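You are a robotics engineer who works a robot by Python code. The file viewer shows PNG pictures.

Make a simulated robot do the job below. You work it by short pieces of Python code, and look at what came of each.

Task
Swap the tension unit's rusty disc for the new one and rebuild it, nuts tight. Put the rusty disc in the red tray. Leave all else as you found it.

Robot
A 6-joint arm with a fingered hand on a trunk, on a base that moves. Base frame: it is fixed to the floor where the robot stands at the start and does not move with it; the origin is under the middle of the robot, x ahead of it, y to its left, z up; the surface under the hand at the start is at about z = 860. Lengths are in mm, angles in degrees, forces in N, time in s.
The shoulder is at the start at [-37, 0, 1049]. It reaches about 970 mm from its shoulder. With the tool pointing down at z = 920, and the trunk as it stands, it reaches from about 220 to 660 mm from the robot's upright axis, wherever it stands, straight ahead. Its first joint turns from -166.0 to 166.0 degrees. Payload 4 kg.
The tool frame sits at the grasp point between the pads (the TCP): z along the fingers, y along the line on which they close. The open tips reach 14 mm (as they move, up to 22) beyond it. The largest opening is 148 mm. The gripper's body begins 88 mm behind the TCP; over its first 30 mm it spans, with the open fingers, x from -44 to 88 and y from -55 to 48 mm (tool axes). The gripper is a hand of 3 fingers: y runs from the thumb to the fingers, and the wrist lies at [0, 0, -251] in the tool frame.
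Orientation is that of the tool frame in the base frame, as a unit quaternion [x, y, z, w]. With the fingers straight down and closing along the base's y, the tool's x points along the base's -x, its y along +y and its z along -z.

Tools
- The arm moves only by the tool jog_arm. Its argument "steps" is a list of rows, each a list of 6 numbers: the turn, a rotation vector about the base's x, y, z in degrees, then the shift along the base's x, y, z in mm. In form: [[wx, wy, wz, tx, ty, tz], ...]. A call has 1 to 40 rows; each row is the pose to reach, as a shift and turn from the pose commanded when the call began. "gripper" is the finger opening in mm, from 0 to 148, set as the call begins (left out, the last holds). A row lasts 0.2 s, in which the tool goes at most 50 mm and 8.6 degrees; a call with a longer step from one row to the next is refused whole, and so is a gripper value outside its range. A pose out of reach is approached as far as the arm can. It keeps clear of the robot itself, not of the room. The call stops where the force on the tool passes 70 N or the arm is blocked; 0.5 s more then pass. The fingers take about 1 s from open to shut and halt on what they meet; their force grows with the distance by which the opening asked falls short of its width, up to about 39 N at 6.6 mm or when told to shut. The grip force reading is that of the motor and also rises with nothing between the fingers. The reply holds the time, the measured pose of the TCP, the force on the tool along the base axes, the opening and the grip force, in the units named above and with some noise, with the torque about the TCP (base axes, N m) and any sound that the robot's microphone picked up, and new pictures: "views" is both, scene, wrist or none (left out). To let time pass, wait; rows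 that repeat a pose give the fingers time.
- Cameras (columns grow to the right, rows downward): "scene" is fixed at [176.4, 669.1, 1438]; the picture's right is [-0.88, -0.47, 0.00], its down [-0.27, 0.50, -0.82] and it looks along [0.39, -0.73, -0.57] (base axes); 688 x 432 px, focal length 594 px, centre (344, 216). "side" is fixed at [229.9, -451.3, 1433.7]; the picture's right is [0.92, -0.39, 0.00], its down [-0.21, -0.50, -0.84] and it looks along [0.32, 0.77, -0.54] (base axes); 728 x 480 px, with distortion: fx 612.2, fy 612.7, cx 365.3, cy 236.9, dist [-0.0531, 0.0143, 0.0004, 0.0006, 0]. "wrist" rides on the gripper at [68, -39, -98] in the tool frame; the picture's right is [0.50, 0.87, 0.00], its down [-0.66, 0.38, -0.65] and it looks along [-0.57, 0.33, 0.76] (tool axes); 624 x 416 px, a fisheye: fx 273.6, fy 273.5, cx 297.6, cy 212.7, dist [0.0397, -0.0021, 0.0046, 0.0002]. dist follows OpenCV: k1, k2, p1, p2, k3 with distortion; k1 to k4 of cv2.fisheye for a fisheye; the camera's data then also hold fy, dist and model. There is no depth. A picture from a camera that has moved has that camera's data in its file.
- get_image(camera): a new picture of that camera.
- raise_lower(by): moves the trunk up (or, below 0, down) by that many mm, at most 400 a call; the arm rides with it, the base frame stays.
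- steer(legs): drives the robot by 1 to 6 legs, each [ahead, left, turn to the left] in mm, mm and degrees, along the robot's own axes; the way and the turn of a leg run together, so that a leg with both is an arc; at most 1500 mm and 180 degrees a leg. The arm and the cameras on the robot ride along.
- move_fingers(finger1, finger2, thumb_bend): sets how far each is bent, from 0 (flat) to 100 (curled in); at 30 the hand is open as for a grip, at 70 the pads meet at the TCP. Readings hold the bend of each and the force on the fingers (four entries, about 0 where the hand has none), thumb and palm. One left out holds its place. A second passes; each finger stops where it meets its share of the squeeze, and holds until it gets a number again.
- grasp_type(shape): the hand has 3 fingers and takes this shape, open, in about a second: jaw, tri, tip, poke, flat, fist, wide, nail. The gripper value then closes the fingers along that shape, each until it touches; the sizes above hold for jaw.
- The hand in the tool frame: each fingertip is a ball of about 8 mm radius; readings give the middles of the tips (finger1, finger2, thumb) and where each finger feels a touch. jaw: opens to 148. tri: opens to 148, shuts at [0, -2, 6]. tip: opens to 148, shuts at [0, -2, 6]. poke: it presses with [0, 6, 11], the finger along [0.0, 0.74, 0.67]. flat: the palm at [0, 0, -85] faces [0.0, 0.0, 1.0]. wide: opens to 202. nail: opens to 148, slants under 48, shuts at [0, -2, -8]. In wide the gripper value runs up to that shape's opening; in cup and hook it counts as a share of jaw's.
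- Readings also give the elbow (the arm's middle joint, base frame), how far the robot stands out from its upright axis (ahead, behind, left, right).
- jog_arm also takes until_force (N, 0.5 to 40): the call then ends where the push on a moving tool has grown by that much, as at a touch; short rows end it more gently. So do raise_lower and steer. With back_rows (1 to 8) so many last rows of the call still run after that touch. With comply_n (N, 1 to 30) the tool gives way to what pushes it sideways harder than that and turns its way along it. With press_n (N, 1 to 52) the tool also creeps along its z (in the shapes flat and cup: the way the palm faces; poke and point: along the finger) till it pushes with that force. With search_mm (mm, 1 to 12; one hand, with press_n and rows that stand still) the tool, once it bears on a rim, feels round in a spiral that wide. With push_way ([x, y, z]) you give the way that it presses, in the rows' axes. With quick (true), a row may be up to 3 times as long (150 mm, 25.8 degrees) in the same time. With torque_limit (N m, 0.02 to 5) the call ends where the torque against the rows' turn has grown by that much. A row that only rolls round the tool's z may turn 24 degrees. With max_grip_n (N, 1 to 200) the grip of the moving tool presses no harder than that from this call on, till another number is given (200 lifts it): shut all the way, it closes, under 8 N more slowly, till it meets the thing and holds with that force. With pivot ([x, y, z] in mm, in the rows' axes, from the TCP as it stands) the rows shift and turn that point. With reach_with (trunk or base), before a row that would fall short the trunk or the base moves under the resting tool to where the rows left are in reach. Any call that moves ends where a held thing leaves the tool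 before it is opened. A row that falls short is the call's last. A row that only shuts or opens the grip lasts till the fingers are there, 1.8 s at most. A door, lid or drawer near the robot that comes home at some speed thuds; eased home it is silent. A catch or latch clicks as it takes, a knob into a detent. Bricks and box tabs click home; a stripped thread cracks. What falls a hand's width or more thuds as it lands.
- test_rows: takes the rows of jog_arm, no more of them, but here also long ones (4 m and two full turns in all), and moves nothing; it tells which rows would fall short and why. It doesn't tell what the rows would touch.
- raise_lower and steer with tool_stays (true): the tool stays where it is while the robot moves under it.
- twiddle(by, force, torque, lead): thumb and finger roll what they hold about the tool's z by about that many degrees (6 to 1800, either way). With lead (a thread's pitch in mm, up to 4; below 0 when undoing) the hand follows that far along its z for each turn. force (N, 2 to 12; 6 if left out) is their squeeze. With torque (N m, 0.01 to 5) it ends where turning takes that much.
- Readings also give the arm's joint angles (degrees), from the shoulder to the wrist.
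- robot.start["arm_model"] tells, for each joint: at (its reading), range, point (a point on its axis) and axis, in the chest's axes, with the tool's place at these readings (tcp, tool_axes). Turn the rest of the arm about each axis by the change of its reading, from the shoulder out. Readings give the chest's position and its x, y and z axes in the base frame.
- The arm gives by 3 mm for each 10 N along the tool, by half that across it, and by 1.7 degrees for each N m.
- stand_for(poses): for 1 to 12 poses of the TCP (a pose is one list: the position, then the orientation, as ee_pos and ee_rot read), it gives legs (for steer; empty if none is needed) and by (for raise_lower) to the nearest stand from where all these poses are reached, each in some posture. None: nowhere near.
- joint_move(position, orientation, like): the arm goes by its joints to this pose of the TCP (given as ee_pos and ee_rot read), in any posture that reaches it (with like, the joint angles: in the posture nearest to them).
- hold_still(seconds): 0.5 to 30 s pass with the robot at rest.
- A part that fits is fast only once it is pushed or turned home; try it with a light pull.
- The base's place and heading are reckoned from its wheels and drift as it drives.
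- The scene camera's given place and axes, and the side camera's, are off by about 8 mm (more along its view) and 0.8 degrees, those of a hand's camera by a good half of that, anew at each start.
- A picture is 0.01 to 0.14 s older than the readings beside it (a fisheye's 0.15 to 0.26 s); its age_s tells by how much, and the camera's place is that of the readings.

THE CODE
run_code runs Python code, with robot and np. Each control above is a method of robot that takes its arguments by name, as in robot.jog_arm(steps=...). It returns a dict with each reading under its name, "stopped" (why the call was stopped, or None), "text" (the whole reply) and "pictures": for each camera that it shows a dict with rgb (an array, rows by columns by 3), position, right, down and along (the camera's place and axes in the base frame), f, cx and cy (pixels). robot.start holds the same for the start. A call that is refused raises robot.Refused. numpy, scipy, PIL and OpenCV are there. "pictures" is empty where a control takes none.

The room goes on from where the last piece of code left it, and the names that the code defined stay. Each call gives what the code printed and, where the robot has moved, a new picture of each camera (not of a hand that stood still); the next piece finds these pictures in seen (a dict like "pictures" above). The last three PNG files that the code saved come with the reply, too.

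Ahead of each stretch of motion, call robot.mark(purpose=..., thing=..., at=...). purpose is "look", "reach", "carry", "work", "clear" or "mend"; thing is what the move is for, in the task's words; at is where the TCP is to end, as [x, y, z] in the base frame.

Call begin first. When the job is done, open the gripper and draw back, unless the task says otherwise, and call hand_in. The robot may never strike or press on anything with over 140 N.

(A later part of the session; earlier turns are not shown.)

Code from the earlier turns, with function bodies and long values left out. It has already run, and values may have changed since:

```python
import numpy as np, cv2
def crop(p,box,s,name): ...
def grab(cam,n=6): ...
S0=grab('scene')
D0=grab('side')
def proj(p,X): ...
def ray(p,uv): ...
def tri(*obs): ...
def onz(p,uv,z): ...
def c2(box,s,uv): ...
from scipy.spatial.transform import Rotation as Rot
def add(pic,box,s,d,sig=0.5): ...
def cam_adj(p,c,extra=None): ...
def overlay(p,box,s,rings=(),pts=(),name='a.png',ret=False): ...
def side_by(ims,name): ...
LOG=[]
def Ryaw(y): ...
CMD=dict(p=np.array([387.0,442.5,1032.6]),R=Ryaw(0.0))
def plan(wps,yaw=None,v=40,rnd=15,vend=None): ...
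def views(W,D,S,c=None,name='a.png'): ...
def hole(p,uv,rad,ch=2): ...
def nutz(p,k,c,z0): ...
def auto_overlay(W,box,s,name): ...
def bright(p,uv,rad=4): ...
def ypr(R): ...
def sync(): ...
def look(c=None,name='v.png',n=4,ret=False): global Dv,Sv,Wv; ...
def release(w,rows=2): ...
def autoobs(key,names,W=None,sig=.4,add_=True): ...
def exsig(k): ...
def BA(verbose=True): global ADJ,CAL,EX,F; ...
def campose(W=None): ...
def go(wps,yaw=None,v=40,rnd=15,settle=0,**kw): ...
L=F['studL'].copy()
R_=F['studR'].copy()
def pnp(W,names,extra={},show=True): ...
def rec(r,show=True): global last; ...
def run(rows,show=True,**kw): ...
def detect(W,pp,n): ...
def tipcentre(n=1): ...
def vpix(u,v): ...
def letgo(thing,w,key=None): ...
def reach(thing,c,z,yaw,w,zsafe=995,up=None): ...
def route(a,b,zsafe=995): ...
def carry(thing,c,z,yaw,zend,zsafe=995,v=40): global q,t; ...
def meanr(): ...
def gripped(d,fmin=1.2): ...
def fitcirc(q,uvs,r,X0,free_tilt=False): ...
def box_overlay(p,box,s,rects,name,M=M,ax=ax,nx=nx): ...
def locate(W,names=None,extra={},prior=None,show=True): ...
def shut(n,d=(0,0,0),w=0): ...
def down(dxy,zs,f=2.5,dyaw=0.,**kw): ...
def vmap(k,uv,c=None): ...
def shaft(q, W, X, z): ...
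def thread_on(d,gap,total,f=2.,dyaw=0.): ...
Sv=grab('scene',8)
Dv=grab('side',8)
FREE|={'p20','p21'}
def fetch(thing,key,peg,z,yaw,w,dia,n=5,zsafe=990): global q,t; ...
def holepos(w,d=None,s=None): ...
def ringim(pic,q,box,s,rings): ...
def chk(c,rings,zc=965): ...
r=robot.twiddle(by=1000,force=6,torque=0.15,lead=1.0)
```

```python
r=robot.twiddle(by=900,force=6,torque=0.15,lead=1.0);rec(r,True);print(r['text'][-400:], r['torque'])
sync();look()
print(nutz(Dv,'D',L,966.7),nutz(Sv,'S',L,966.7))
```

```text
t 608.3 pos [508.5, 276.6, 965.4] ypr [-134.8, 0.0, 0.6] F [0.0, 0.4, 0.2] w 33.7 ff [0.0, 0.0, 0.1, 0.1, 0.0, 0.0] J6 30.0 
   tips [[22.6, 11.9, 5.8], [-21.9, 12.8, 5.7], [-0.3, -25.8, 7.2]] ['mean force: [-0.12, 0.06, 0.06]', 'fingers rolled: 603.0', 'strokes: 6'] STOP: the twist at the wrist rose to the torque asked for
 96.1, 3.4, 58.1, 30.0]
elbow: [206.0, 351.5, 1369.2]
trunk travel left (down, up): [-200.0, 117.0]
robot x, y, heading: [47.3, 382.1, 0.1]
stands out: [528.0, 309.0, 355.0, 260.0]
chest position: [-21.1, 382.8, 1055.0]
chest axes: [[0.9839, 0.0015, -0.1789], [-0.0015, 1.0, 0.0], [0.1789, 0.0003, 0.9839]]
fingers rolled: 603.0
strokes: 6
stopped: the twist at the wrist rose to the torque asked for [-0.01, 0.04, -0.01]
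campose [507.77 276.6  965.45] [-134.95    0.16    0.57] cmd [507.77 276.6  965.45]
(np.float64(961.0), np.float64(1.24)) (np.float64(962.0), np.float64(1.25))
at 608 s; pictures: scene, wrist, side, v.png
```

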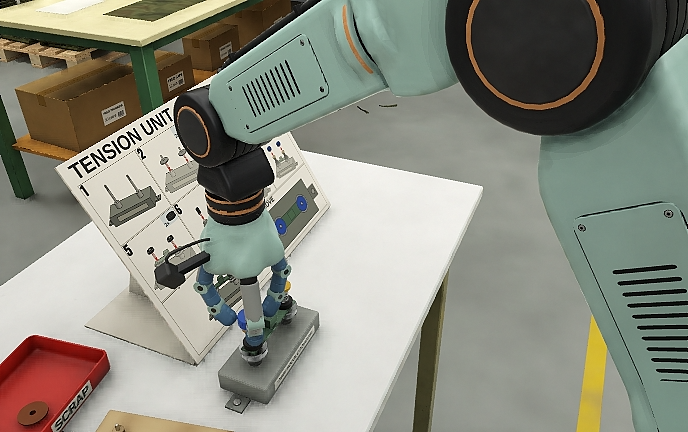

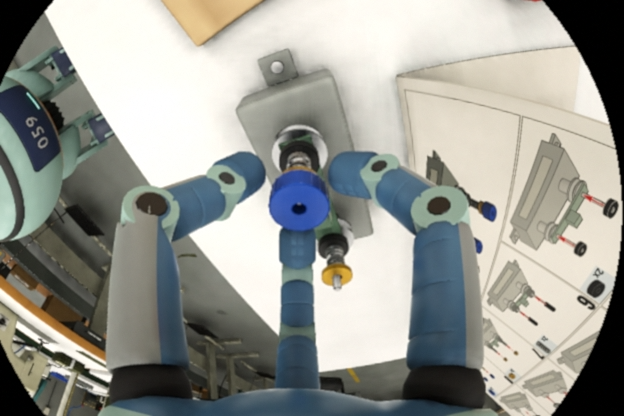

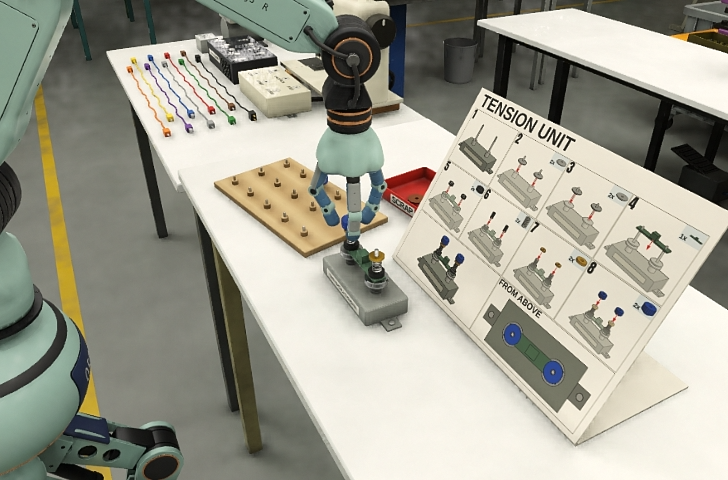

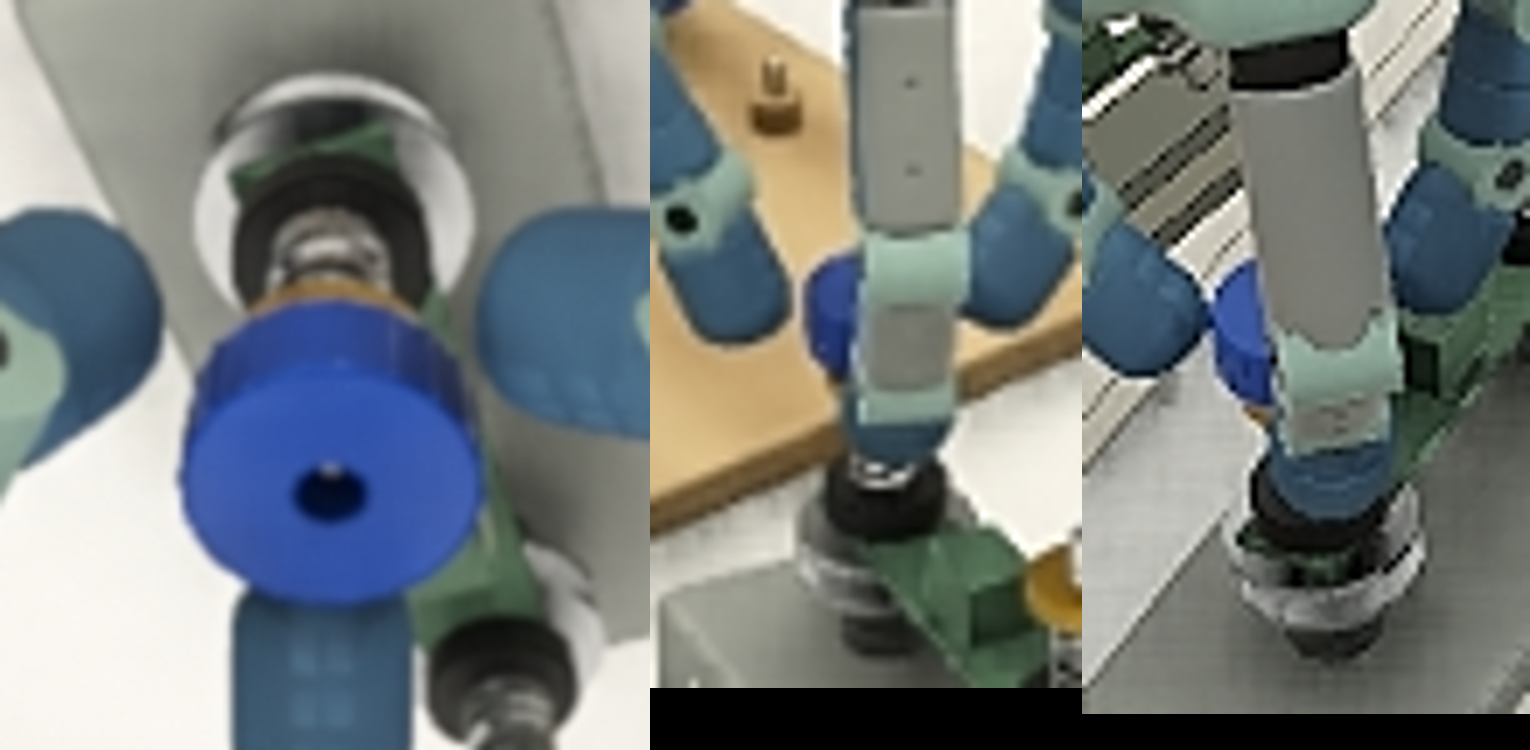

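```python
r=run([[0]*6]*2,gripper=0,max_grip_n=10);print(r['torque'],r['grasp_force'])
y0=ypr(campose()[1])[0]
r=run([[0,0,-a,0,0,0] for a in np.arange(1.5,24.1,1.5)],torque_limit=0.25)
print(r['text'][:900]);print('turned',ypr(campose()[1])[0]-y0)
```

```text
t 609.5 pos [508.3, 276.5, 964.9] ypr [-134.8, 0.0, 0.7] F [-0.9, -0.8, 0.0] w 23.5 ff [8.0, 8.3, 0.0, 0.1, 8.2, 0.1] J6 29.9 
   tips [[17.7, 10.0, 5.7], [-16.8, 10.1, 5.8], [-0.2, -19.0, 4.9]] ['mean force: [-0.51, 0.25, -0.01]', 'touch: [[13.2, 8.3, 5.4], [-11.5, 7.2, 5.6], [1.5, -12.7, 4.9]]'] 
[0.01, -0.01, 0.01] 9.9
t 614.1 pos [509.2, 275.8, 964.9] ypr [-158.2, 0.1, 0.3] F [0.5, -0.1, 0.5] w 23.5 ff [8.2, 8.1, 0.0, 0.0, 8.2, 0.0] J6 53.4 
   tips [[16.6, 9.4, 4.7], [-15.7, 9.1, 5.8], [-0.2, -19.0, 4.9]] ['touch: [[13.1, 6.7, 5.5], [-10.5, 7.7, 6.0], [-0.3, -13.4, 5.1]]'] 
time: 614.1
ee_pos: [509.2, 275.8, 964.9]
ee_rot: [0.982, 0.189, 0.0, -0.003]
ft_force: [0.5, -0.1, 0.5]
torque: [-0.01, -0.02, 0.24]
gripper_width: 23.5
grasp_force: 10.2
shape: tip
bend: [64.0, 64.0, 64.0]
finger forces: [8.2, 8.1, 0.0, 0.0, 8.2, 0.0]
fingertips: [[16.6, 9.4, 4.7], [-15.7, 9.1, 5.8], [-0.2, -19.0, 4.9]]
touch: [[13.1, 6.7, 5.5], [-10.5, 7.7, 6.0], [-0.3, -13.4, 5.1]]
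joint angles: [13.4, 16.0, 0.0, 96.2, 3.3, 57.9, 53.4]
elbow: [206.0, 351.5, 1369.2]
joints allow a turn about the tool's z of: [110.0, -220.0]
trunk travel left (down, up): [-200.0, 117.0]
robot x, y, heading: [47.3, 382.1, 0.1]
stands out: [536.0, 309.0, 355.0, 260.0]
chest position: [-21.1, 382.8, 1055.0]
chest axes: [[0.9839, 0.0015, -0.1789], [-0.0015, 1.0, 0.0], [0.1789, 0.0003, 0.9839]]
turned -23.24000000000001
at 614 s; pictures: scene, wrist, side
```

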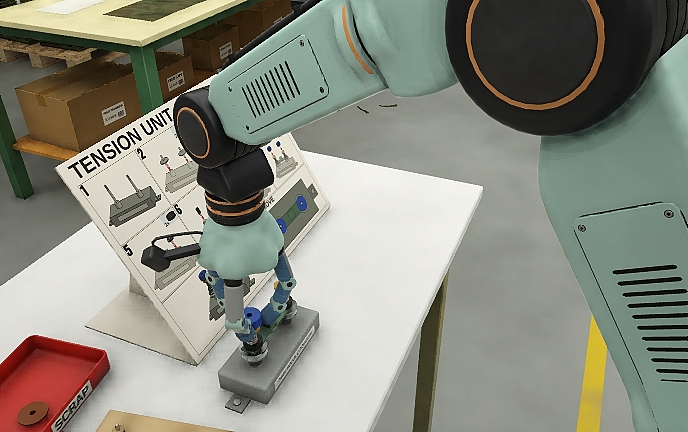

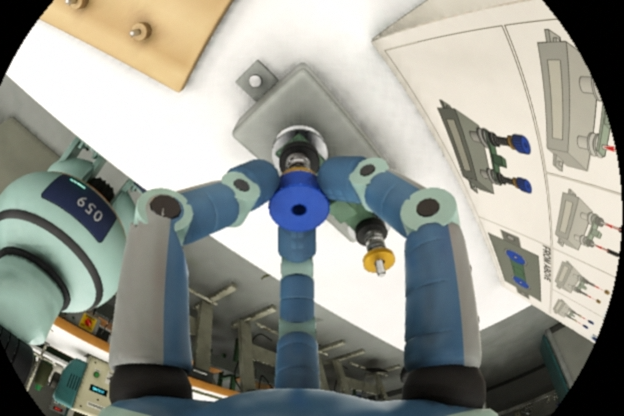

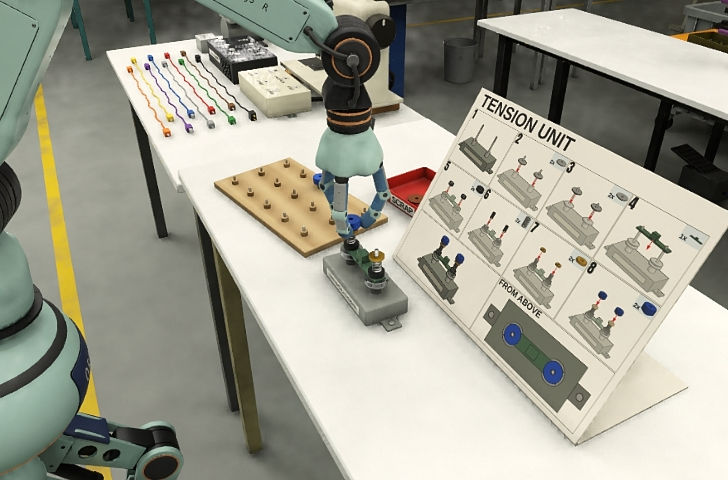

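```python
look()
print(nutz(Dv,'D',L,966.7),nutz(Sv,'S',L,966.7))
t,q=locate(Wv,prior=campose()[0])
def cmp(c,z=940,name='o.png',h=22,s=9):
    ims=[]
    for P0,P1,k in ((D0,Dv,'D'),(S0,Sv,'S')):
        u,v=proj(cam_adj(P1,CAL[k]),[c[0],c[1],z])[0].astype(int)
        for P in (P0,P1): ims.append(overlay(P,(u-h,v-int(1.5*h),u+h,v+int(1.5*h)),s,ret=True))
    side_by(ims,name)
cmp(L)
```

```text
campose [509.31 276.87 965.37] [-1.5815e+02  8.0000e-02  5.2000e-01] cmd [507.77 276.6  965.45]
(np.float64(966.45), np.float64(0.2)) (np.float64(966.8), np.float64(0.07))
locate [510.29 276.73 965.55] cmd [507.77 276.6  965.45] corr [ 0.9  -0.13  0.21  0.01 -0.02  0.03] {'p00': 0.3, 'scrL': 0.5}
at 614 s; pictures: v.png, o.png
```

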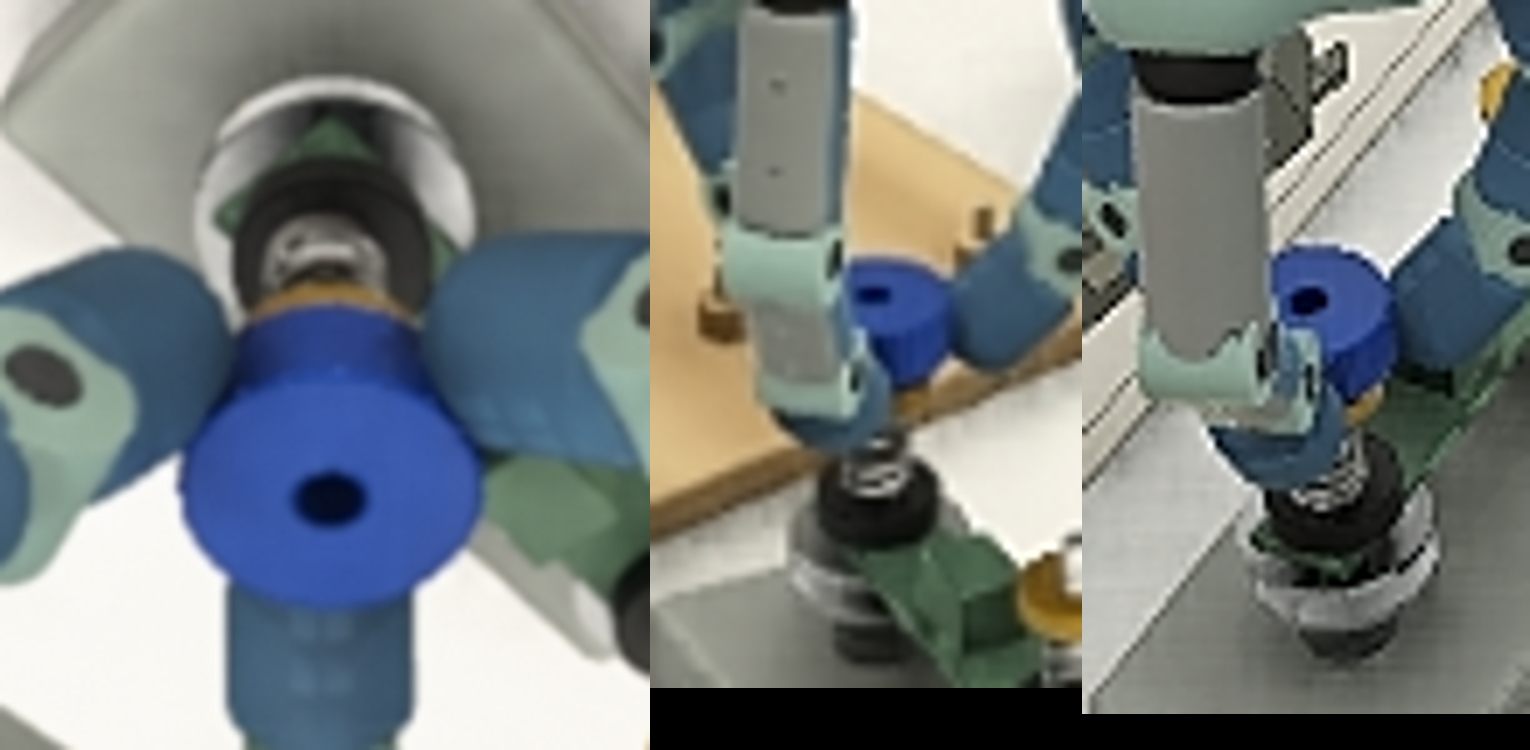

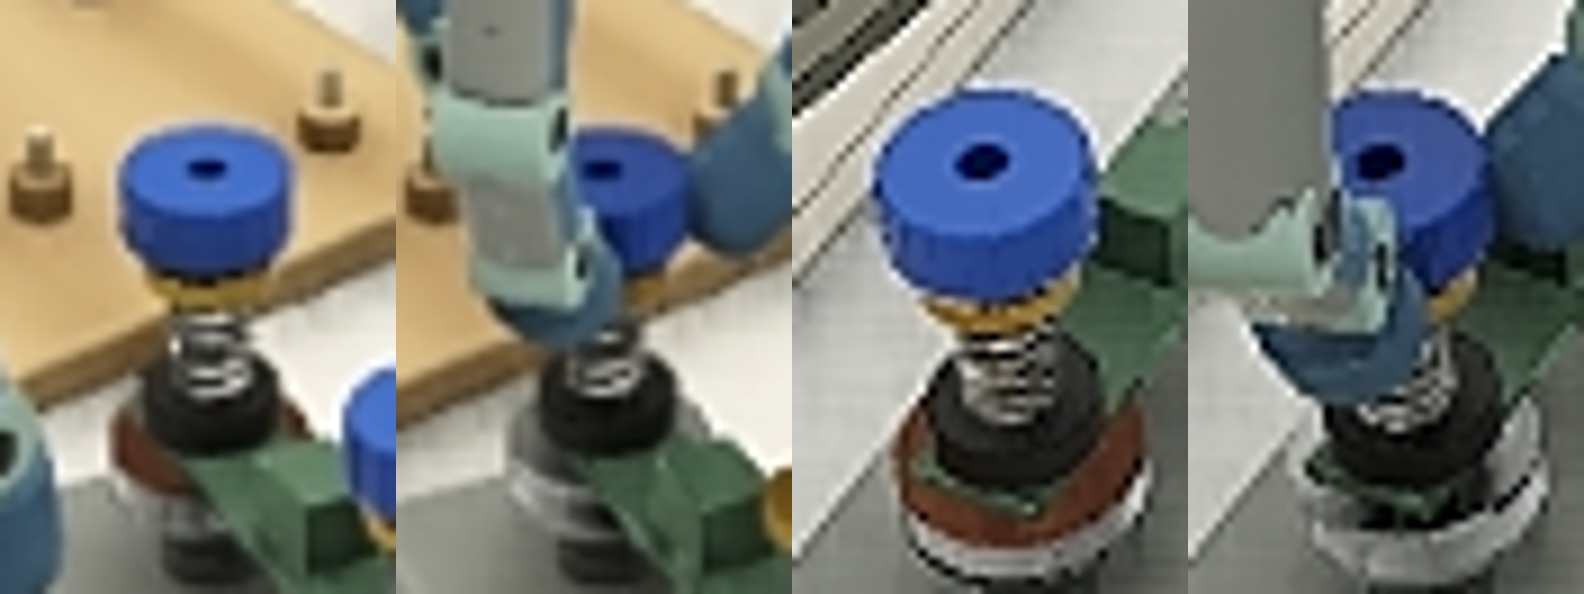

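```python
CMD['p']=t.copy()
letgo('left nut',39)
CMD['R']=campose()[1]
ok=fetch('right nut','nutR','p22',895.4,-86,39,28,n=6,zsafe=997);print(ok,t)
```

```text
t 615.2 pos [509.0, 275.8, 965.2] ypr [-158.9, -0.0, 0.5] F [-1.3, -0.7, 0.1] w 39.4 ff [0.0, 0.0, 0.0, 0.0, 0.0, 0.0] J6 54.0 
   tips [[24.5, 14.0, 5.4], [-24.1, 13.8, 6.1], [0.8, -26.5, 6.0]] ['mean force: [0.04, -0.14, 0.42]'] 
locate [510.86 277.01 965.78] cmd [510.29 276.73 965.55] corr [ 1.77  1.7   0.74  0.02 -0.02 -0.  ] {'p00': 0.2, 'scrL': 0.2}
t 618.4 pos [553.1, 552.6, 895.5] ypr [-86.1, 0.0, 0.2] F [-0.2, 0.2, 0.1] w 39.4 ff [0.0, 0.1, 0.0, 0.0, 0.0, 0.0] J6 16.0 
   tips [[24.5, 14.0, 5.4], [-24.1, 13.8, 6.1], [0.8, -26.5, 6.0]] ['mean force: [0.05, 0.01, 0.03]'] 
campose [553.38 553.55 895.44] [-8.605e+01  3.000e-02  3.400e-01] cmd [556.06 555.24 895.4 ]
locate [552.29 555.25 894.43] cmd [556.06 555.24 895.4 ] corr [-0.99  1.69 -0.96  0.04  0.02 -0.07] {'p11': 0.3, 'p13': 0.5, 'p21': 0.1, 'p23': 0.5}
error [ 3.77 -0.01  0.97]
False [552.28682594 555.24793801 894.42606375]
at 618 s; pictures: scene, wrist, side, v0.png
```

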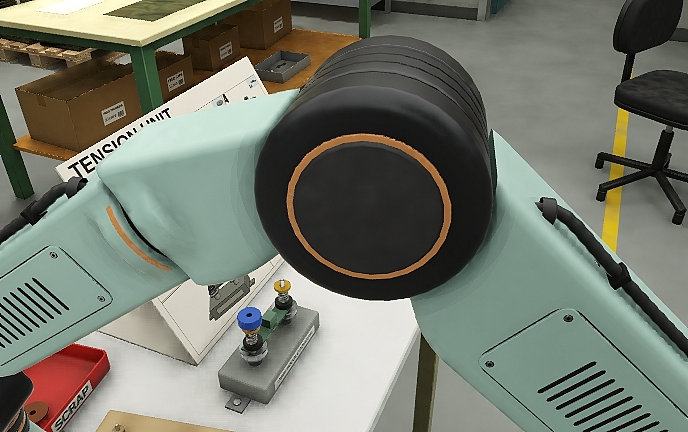

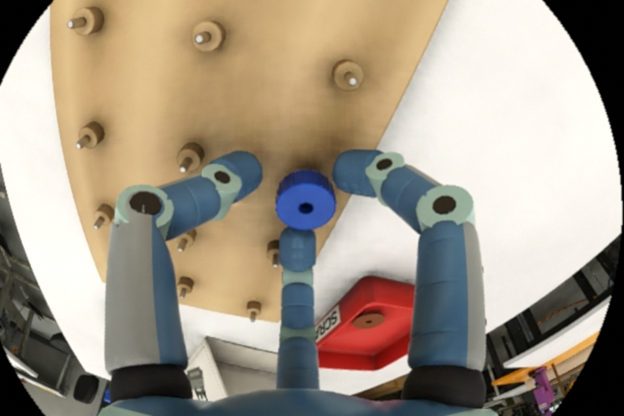

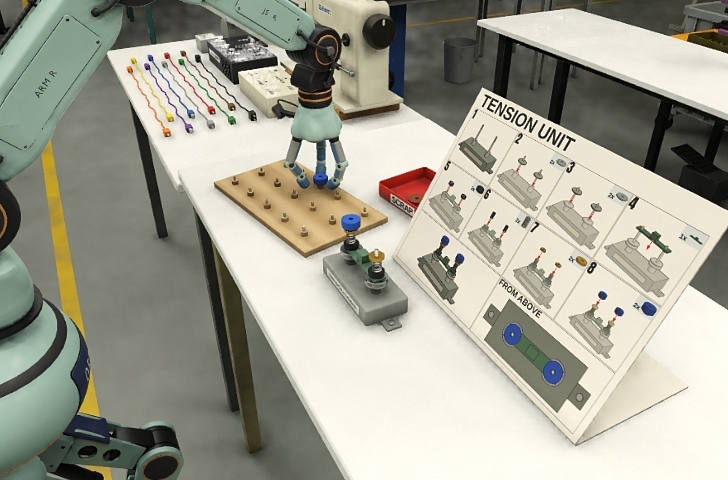

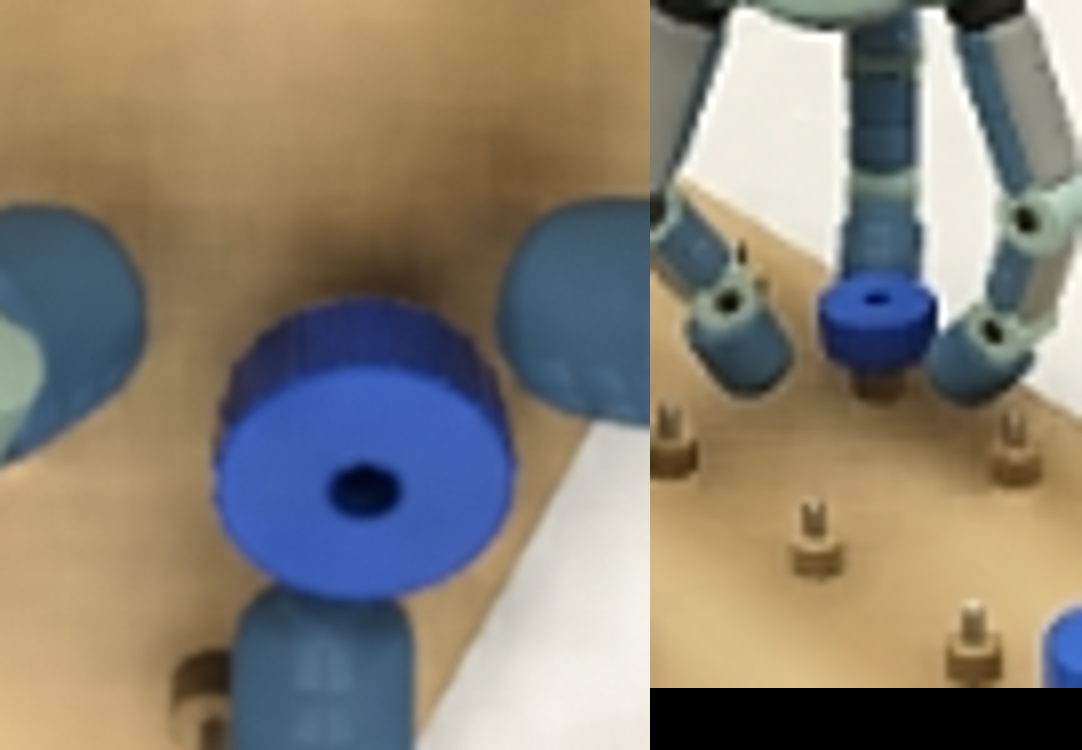

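```python
h=onz(q,vpix(364,491),895.4);e=h-t;print(h,e)
e=np.array([e[0]*.9,e[1]*.9,0.6])
r=run([[0,0,0,*map(float,e*.7)],[0,0,0,*map(float,e)],[0,0,0,*map(float,e)],[0,0,0,*map(float,e)],[0,0,0,*map(float,e)]],gripper=0,max_grip_n=6)
ok=gripped(28);look(name='v0.png');t,q=locate(Wv,prior=CMD['p']);CMD['p']=t.copy()
```

```text
[556.1 556.7 895.4] [3.81317406 1.45206199 0.97393625]
t 619.9 pos [556.3, 554.9, 895.2] ypr [-86.1, 0.0, 0.2] F [-0.4, -0.2, -0.6] w 23.0 ff [4.7, 5.1, 0.0, 0.0, 5.8, 0.1] J6 16.0 
   tips [[17.1, 10.4, 5.2], [-17.6, 10.1, 5.7], [-0.3, -18.2, 6.2]] ['mean force: [-0.44, 0.1, 0.25]', 'touch: [[11.8, 6.9, 5.8], [-11.8, 7.1, 5.6], [-0.6, -12.1, 6.0]]'] 
grip dia ~ 27.6 OK
campose [555.88 556.22 895.95] [-8.611e+01  5.000e-02  2.300e-01] cmd [555.72 556.55 895.03]
locate [555.68 556.07 894.57] cmd [555.72 556.55 895.03] corr [-0.17 -0.19 -1.33  0.03  0.   -0.02] {'p01': 0.2, 'p02': 0.2, 'p12': 0.1, 'p13': 0.2, 'p21': 0.3, 'p23': 0.4}
at 620 s; pictures: scene, wrist, side, v0.png
```

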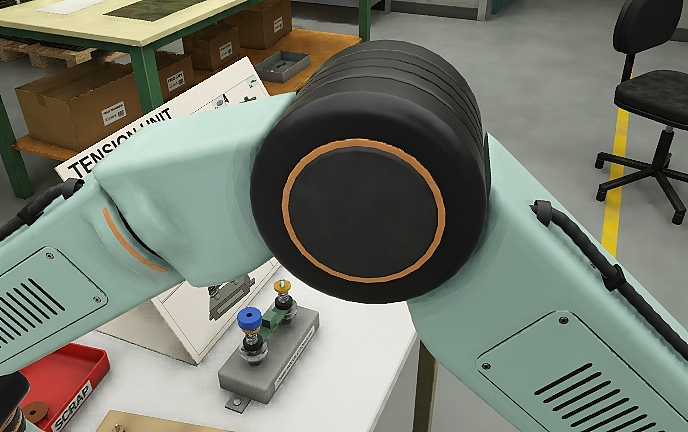

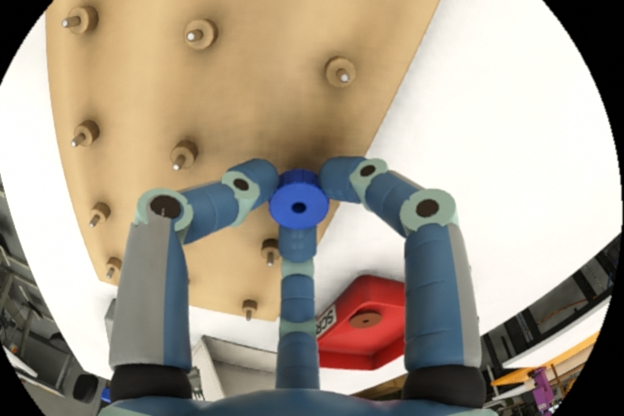

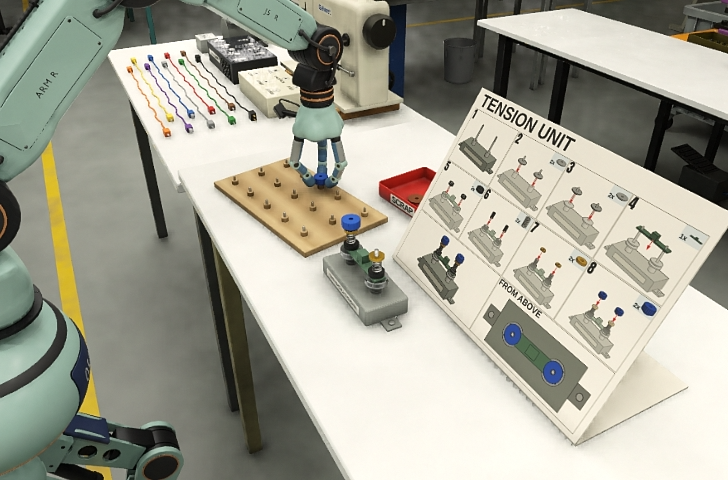

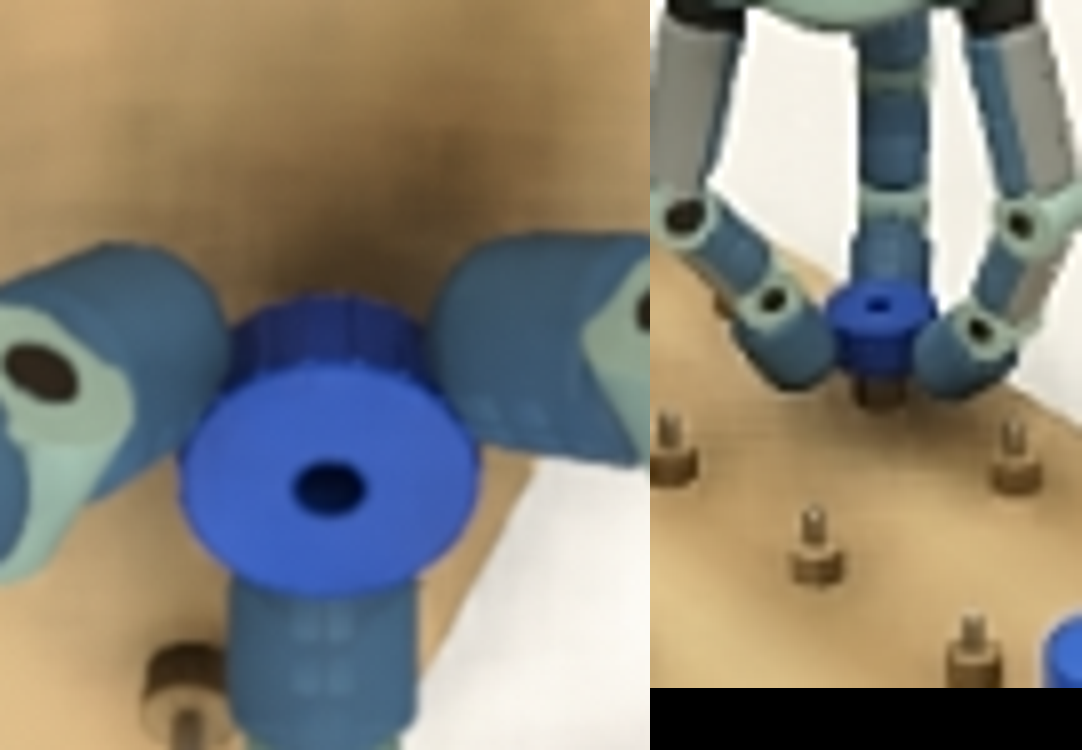

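```python
h=onz(q,vpix(329,488),895.4);o=h-t;HD=o[2];print(h,o)
o=Rot.from_euler('z',120,degrees=True).apply(o);print(o)
CMD['R']=campose()[1]
carry('right nut',R_[:2]-o[:2]-[0.4,0.4],980,34,970.2,zsafe=1003,v=38)
FREE.add('p22');gripped(28)
```

```text
[556.7 555.9 895.4] [ 1.02424863 -0.17117966  0.83172544]
[-0.36387838  0.97261516  0.83172544]
t 624.6 pos [517.4, 193.3, 981.3] ypr [34.1, -0.1, 0.1] F [-0.8, -0.8, -0.6] w 24.3 ff [4.6, 4.7, 0.0, 0.1, 5.7, 0.1] J6 -147.8 
   tips [[17.6, 9.9, 4.4], [-16.9, 8.7, 6.0], [0.1, -19.1, 5.6]] ['mean force: [-0.15, -0.49, -0.65]', 'touch: [[12.1, 6.9, 4.8], [-12.8, 7.0, 5.6], [-0.4, -12.8, 5.4]]'] 
campose [515.81 193.62 981.57] [34.04 -0.08 -0.11] cmd [516. 195. 980.]
locate [517.08 193.73 979.64] cmd [516. 195. 980.] corr [ 1.22  0.21 -1.88 -0.05 -0.01 -0.03] {'p20': 0.3, 'scrR': 0.1}
grip dia ~ 27.5 OK
at 625 s; pictures: scene, wrist, side, v.png
```

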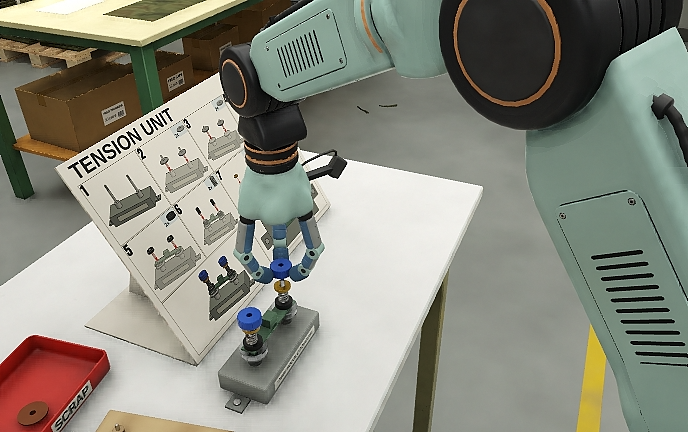

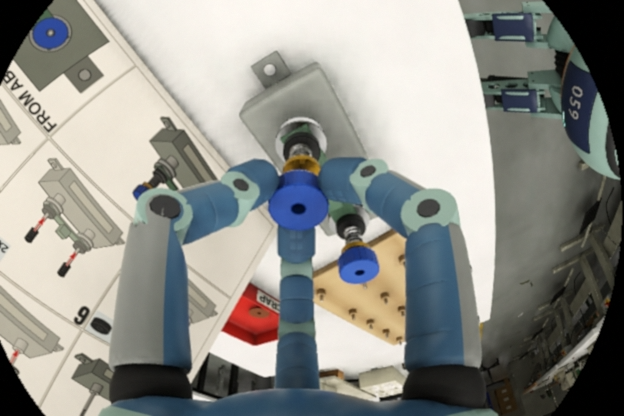

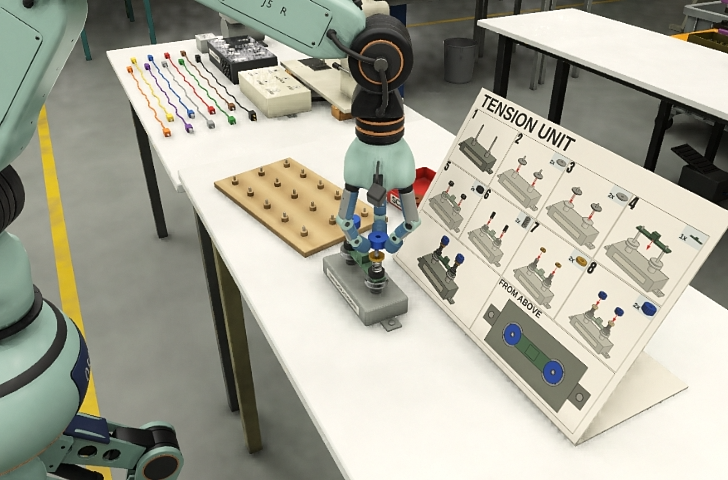

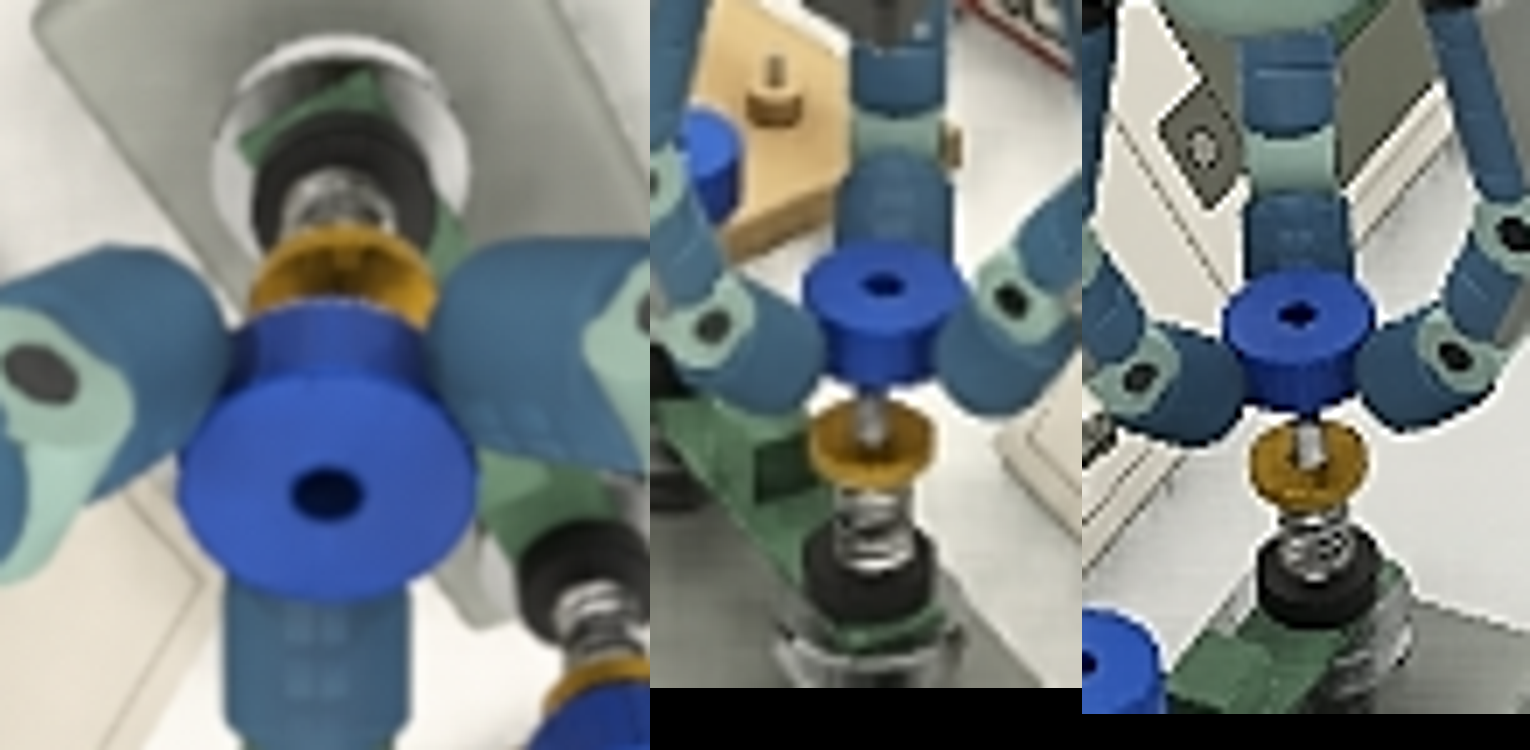

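```python
hW,X=holepos((326,493),(882,284),(1297,313))
print(R_[:2]-hW[:2],R_[:2]-X[:2])
chk(R_,[(924.3,12,'red'),(950.3,11,'red'),(960.5,2.3,'red'),(X[2],14,'yellow'),(X[2],3.5,'yellow'),(X[2]-12,14,'yellow')],960)
```

```text
wrist [517.3 195.1 980.5] tri [517.2 194.4 981.8] [0.5, 0.1, 0.4]
[-1.26451854  1.26972243] [-1.16451854  1.96972243]
at 625 s; pictures: o.png
```

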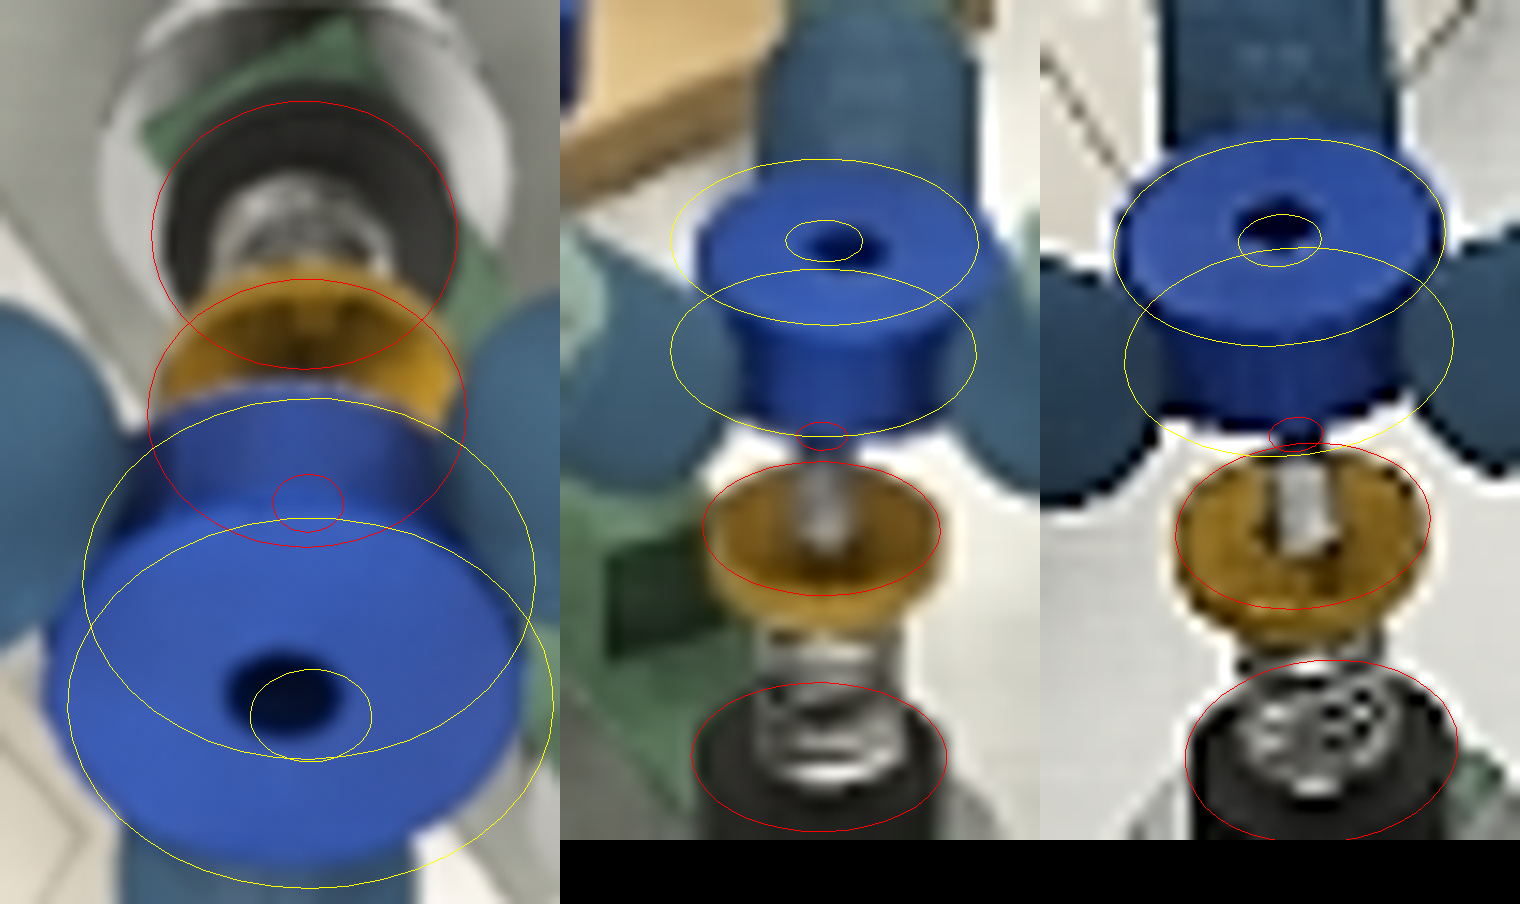

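```python
r=down((-1.05,1.8),[1,2.5,3.5,4.5,5.5,6.5,7.5,8.5,9.5,10.3,11,11.6,12.2,12.8,13.4],f=2.5)
print(r['stopped']);look()
print(nutz(Dv,'D',R_,971),nutz(Sv,'S',R_,971))
```

```text
t 627.9 pos [515.4, 196.0, 970.9] ypr [34.1, -0.1, 0.1] F [-1.0, -0.9, 0.7] w 24.1 ff [4.9, 4.9, 0.0, 0.0, 6.0, 0.0] J6 -147.6 
   tips [[18.5, 9.8, 5.4], [-17.4, 10.4, 6.3], [0.2, -18.0, 6.2]] ['touch: [[13.6, 7.2, 5.4], [-11.6, 7.1, 6.0], [-0.1, -13.3, 6.4]]'] STOP: stopped in row 14: the force on the tool changed by as much as was asked; the commanded pose now lies on the r
went down 11.23 to [516.03 195.53 968.41]
stopped in row 14: the force on the tool changed by as much as was asked; the commanded pose now lies on the row's line, as far along as the tool got
campose [515.46 194.98 970.34] [ 3.396e+01 -1.100e-01  2.000e-02] cmd [516.03 195.53 968.41]
(np.float64(970.3), np.float64(0.03)) (np.float64(970.25), np.float64(0.05))
at 628 s; pictures: scene, wrist, side, v.png
```

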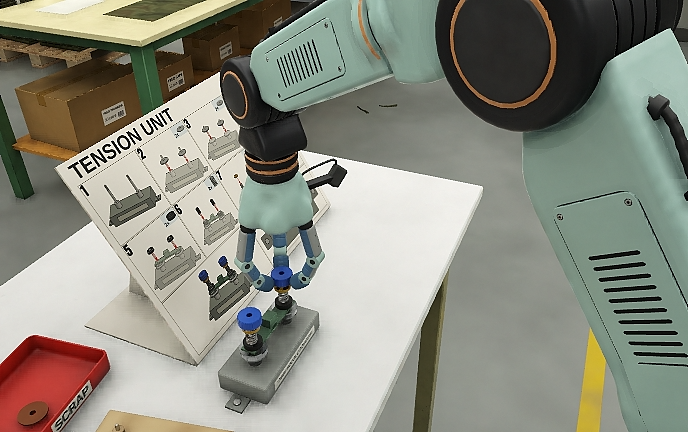

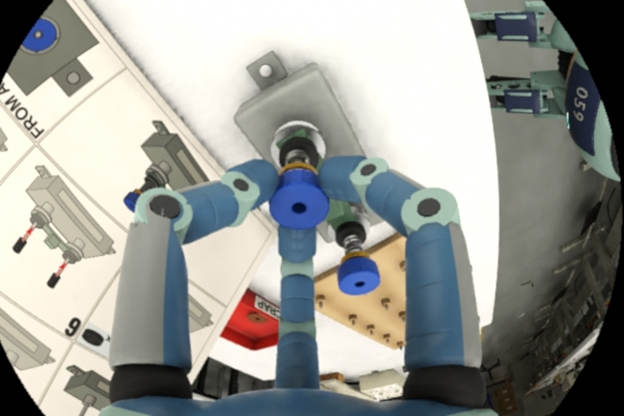

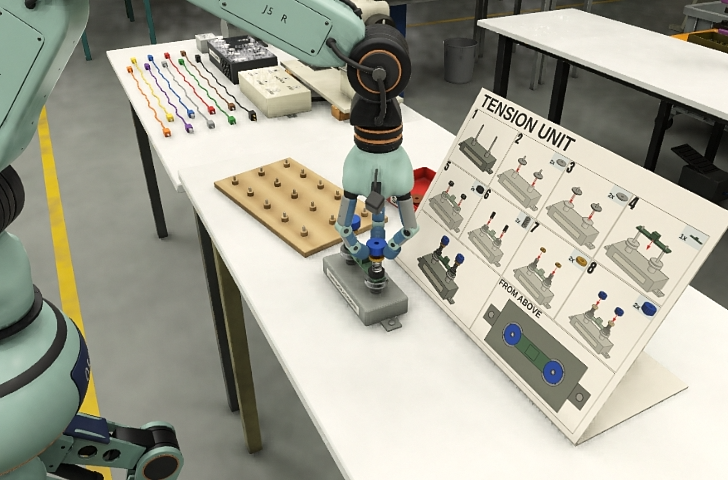

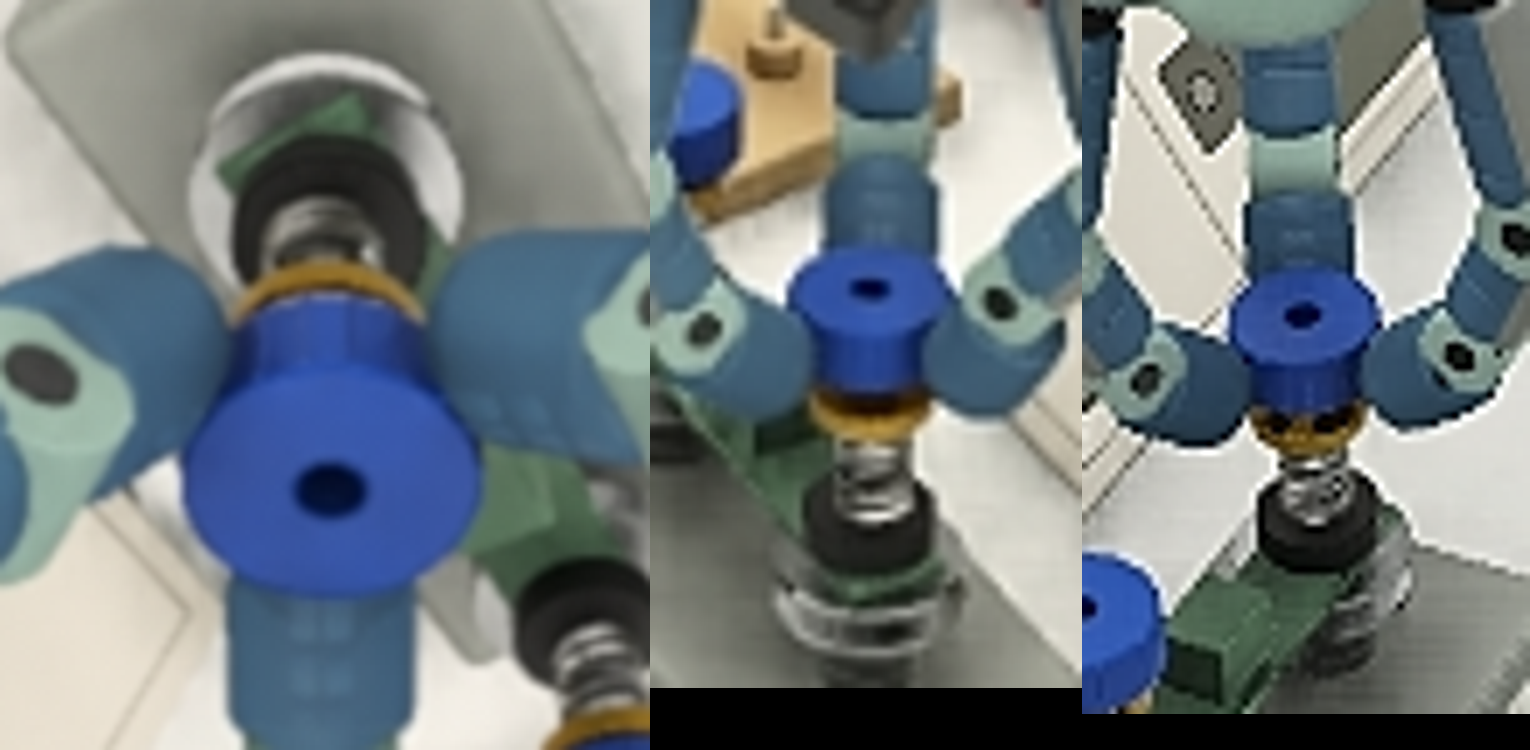

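```python
robot.mark(purpose="work",thing="right nut",at=[float(R_[0]),float(R_[1]),965.5])
r=robot.twiddle(by=1750,force=8,torque=0.22,lead=1.0);rec(r,True);print(r['text'][-200:])
sync();look()
print(nutz(Dv,'D',R_,967),nutz(Sv,'S',R_,967))
```

```text
t 689.5 pos [515.8, 196.1, 964.9] ypr [93.3, 0.1, 0.2] F [-0.2, 0.5, -0.1] w 31.9 ff [0.1, 0.0, 0.0, 0.0, 0.0, 0.0] J6 152.9 
   tips [[22.0, 11.2, 6.4], [-20.6, 12.4, 5.8], [0.3, -25.2, 6.3]] ['mean force: [0.05, 0.23, -0.01]', 'fingers rolled: 1200.0', 'strokes: 7'] 
stands out: [535.0, 309.0, 355.0, 281.0]
chest position: [-21.1, 382.8, 1055.0]
chest axes: [[0.9839, 0.0015, -0.1789], [-0.0015, 1.0, 0.0], [0.1789, 0.0003, 0.9839]]
fingers rolled: 1200.0
strokes: 7
campose [514.97 195.97 963.63] [9.335e+01 5.000e-02 2.100e-01] cmd [514.97 195.97 963.63]
code15:7: RuntimeWarning: invalid value encountered in scalar divide
  u,v=(w*xs).sum()/w.sum(),(w*ys).sum()/w.sum()
Traceback (most recent call last):
  File "code120", line 4, in <module>
    print(nutz(Dv,'D',R_,967),nutz(Sv,'S',R_,967))
          ~~~~^^^^^^^^^^^^^^^
  File "code15", line 10, in nutz
    q=cam_adj(p,CAL[k]);uv=hole(p,proj(q,[c[0],c[1],z0])[0],4.2)
                           ~~~~^^^^^^^^^^^^^^^^^^^^^^^^^^^^^^^^^
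  File "code15", line 5, in hole
    ys,xs=np.mgrid[int(v)-12:int(v)+13,int(u)-12:int(u)+13];sub=im[ys,xs];d=np.hypot(xs-u,(ys-v)*1.3)
                   ~~~^^^
ValueError: cannot convert float NaN to integer
at 690 s; pictures: scene, wrist, side, v.png
```

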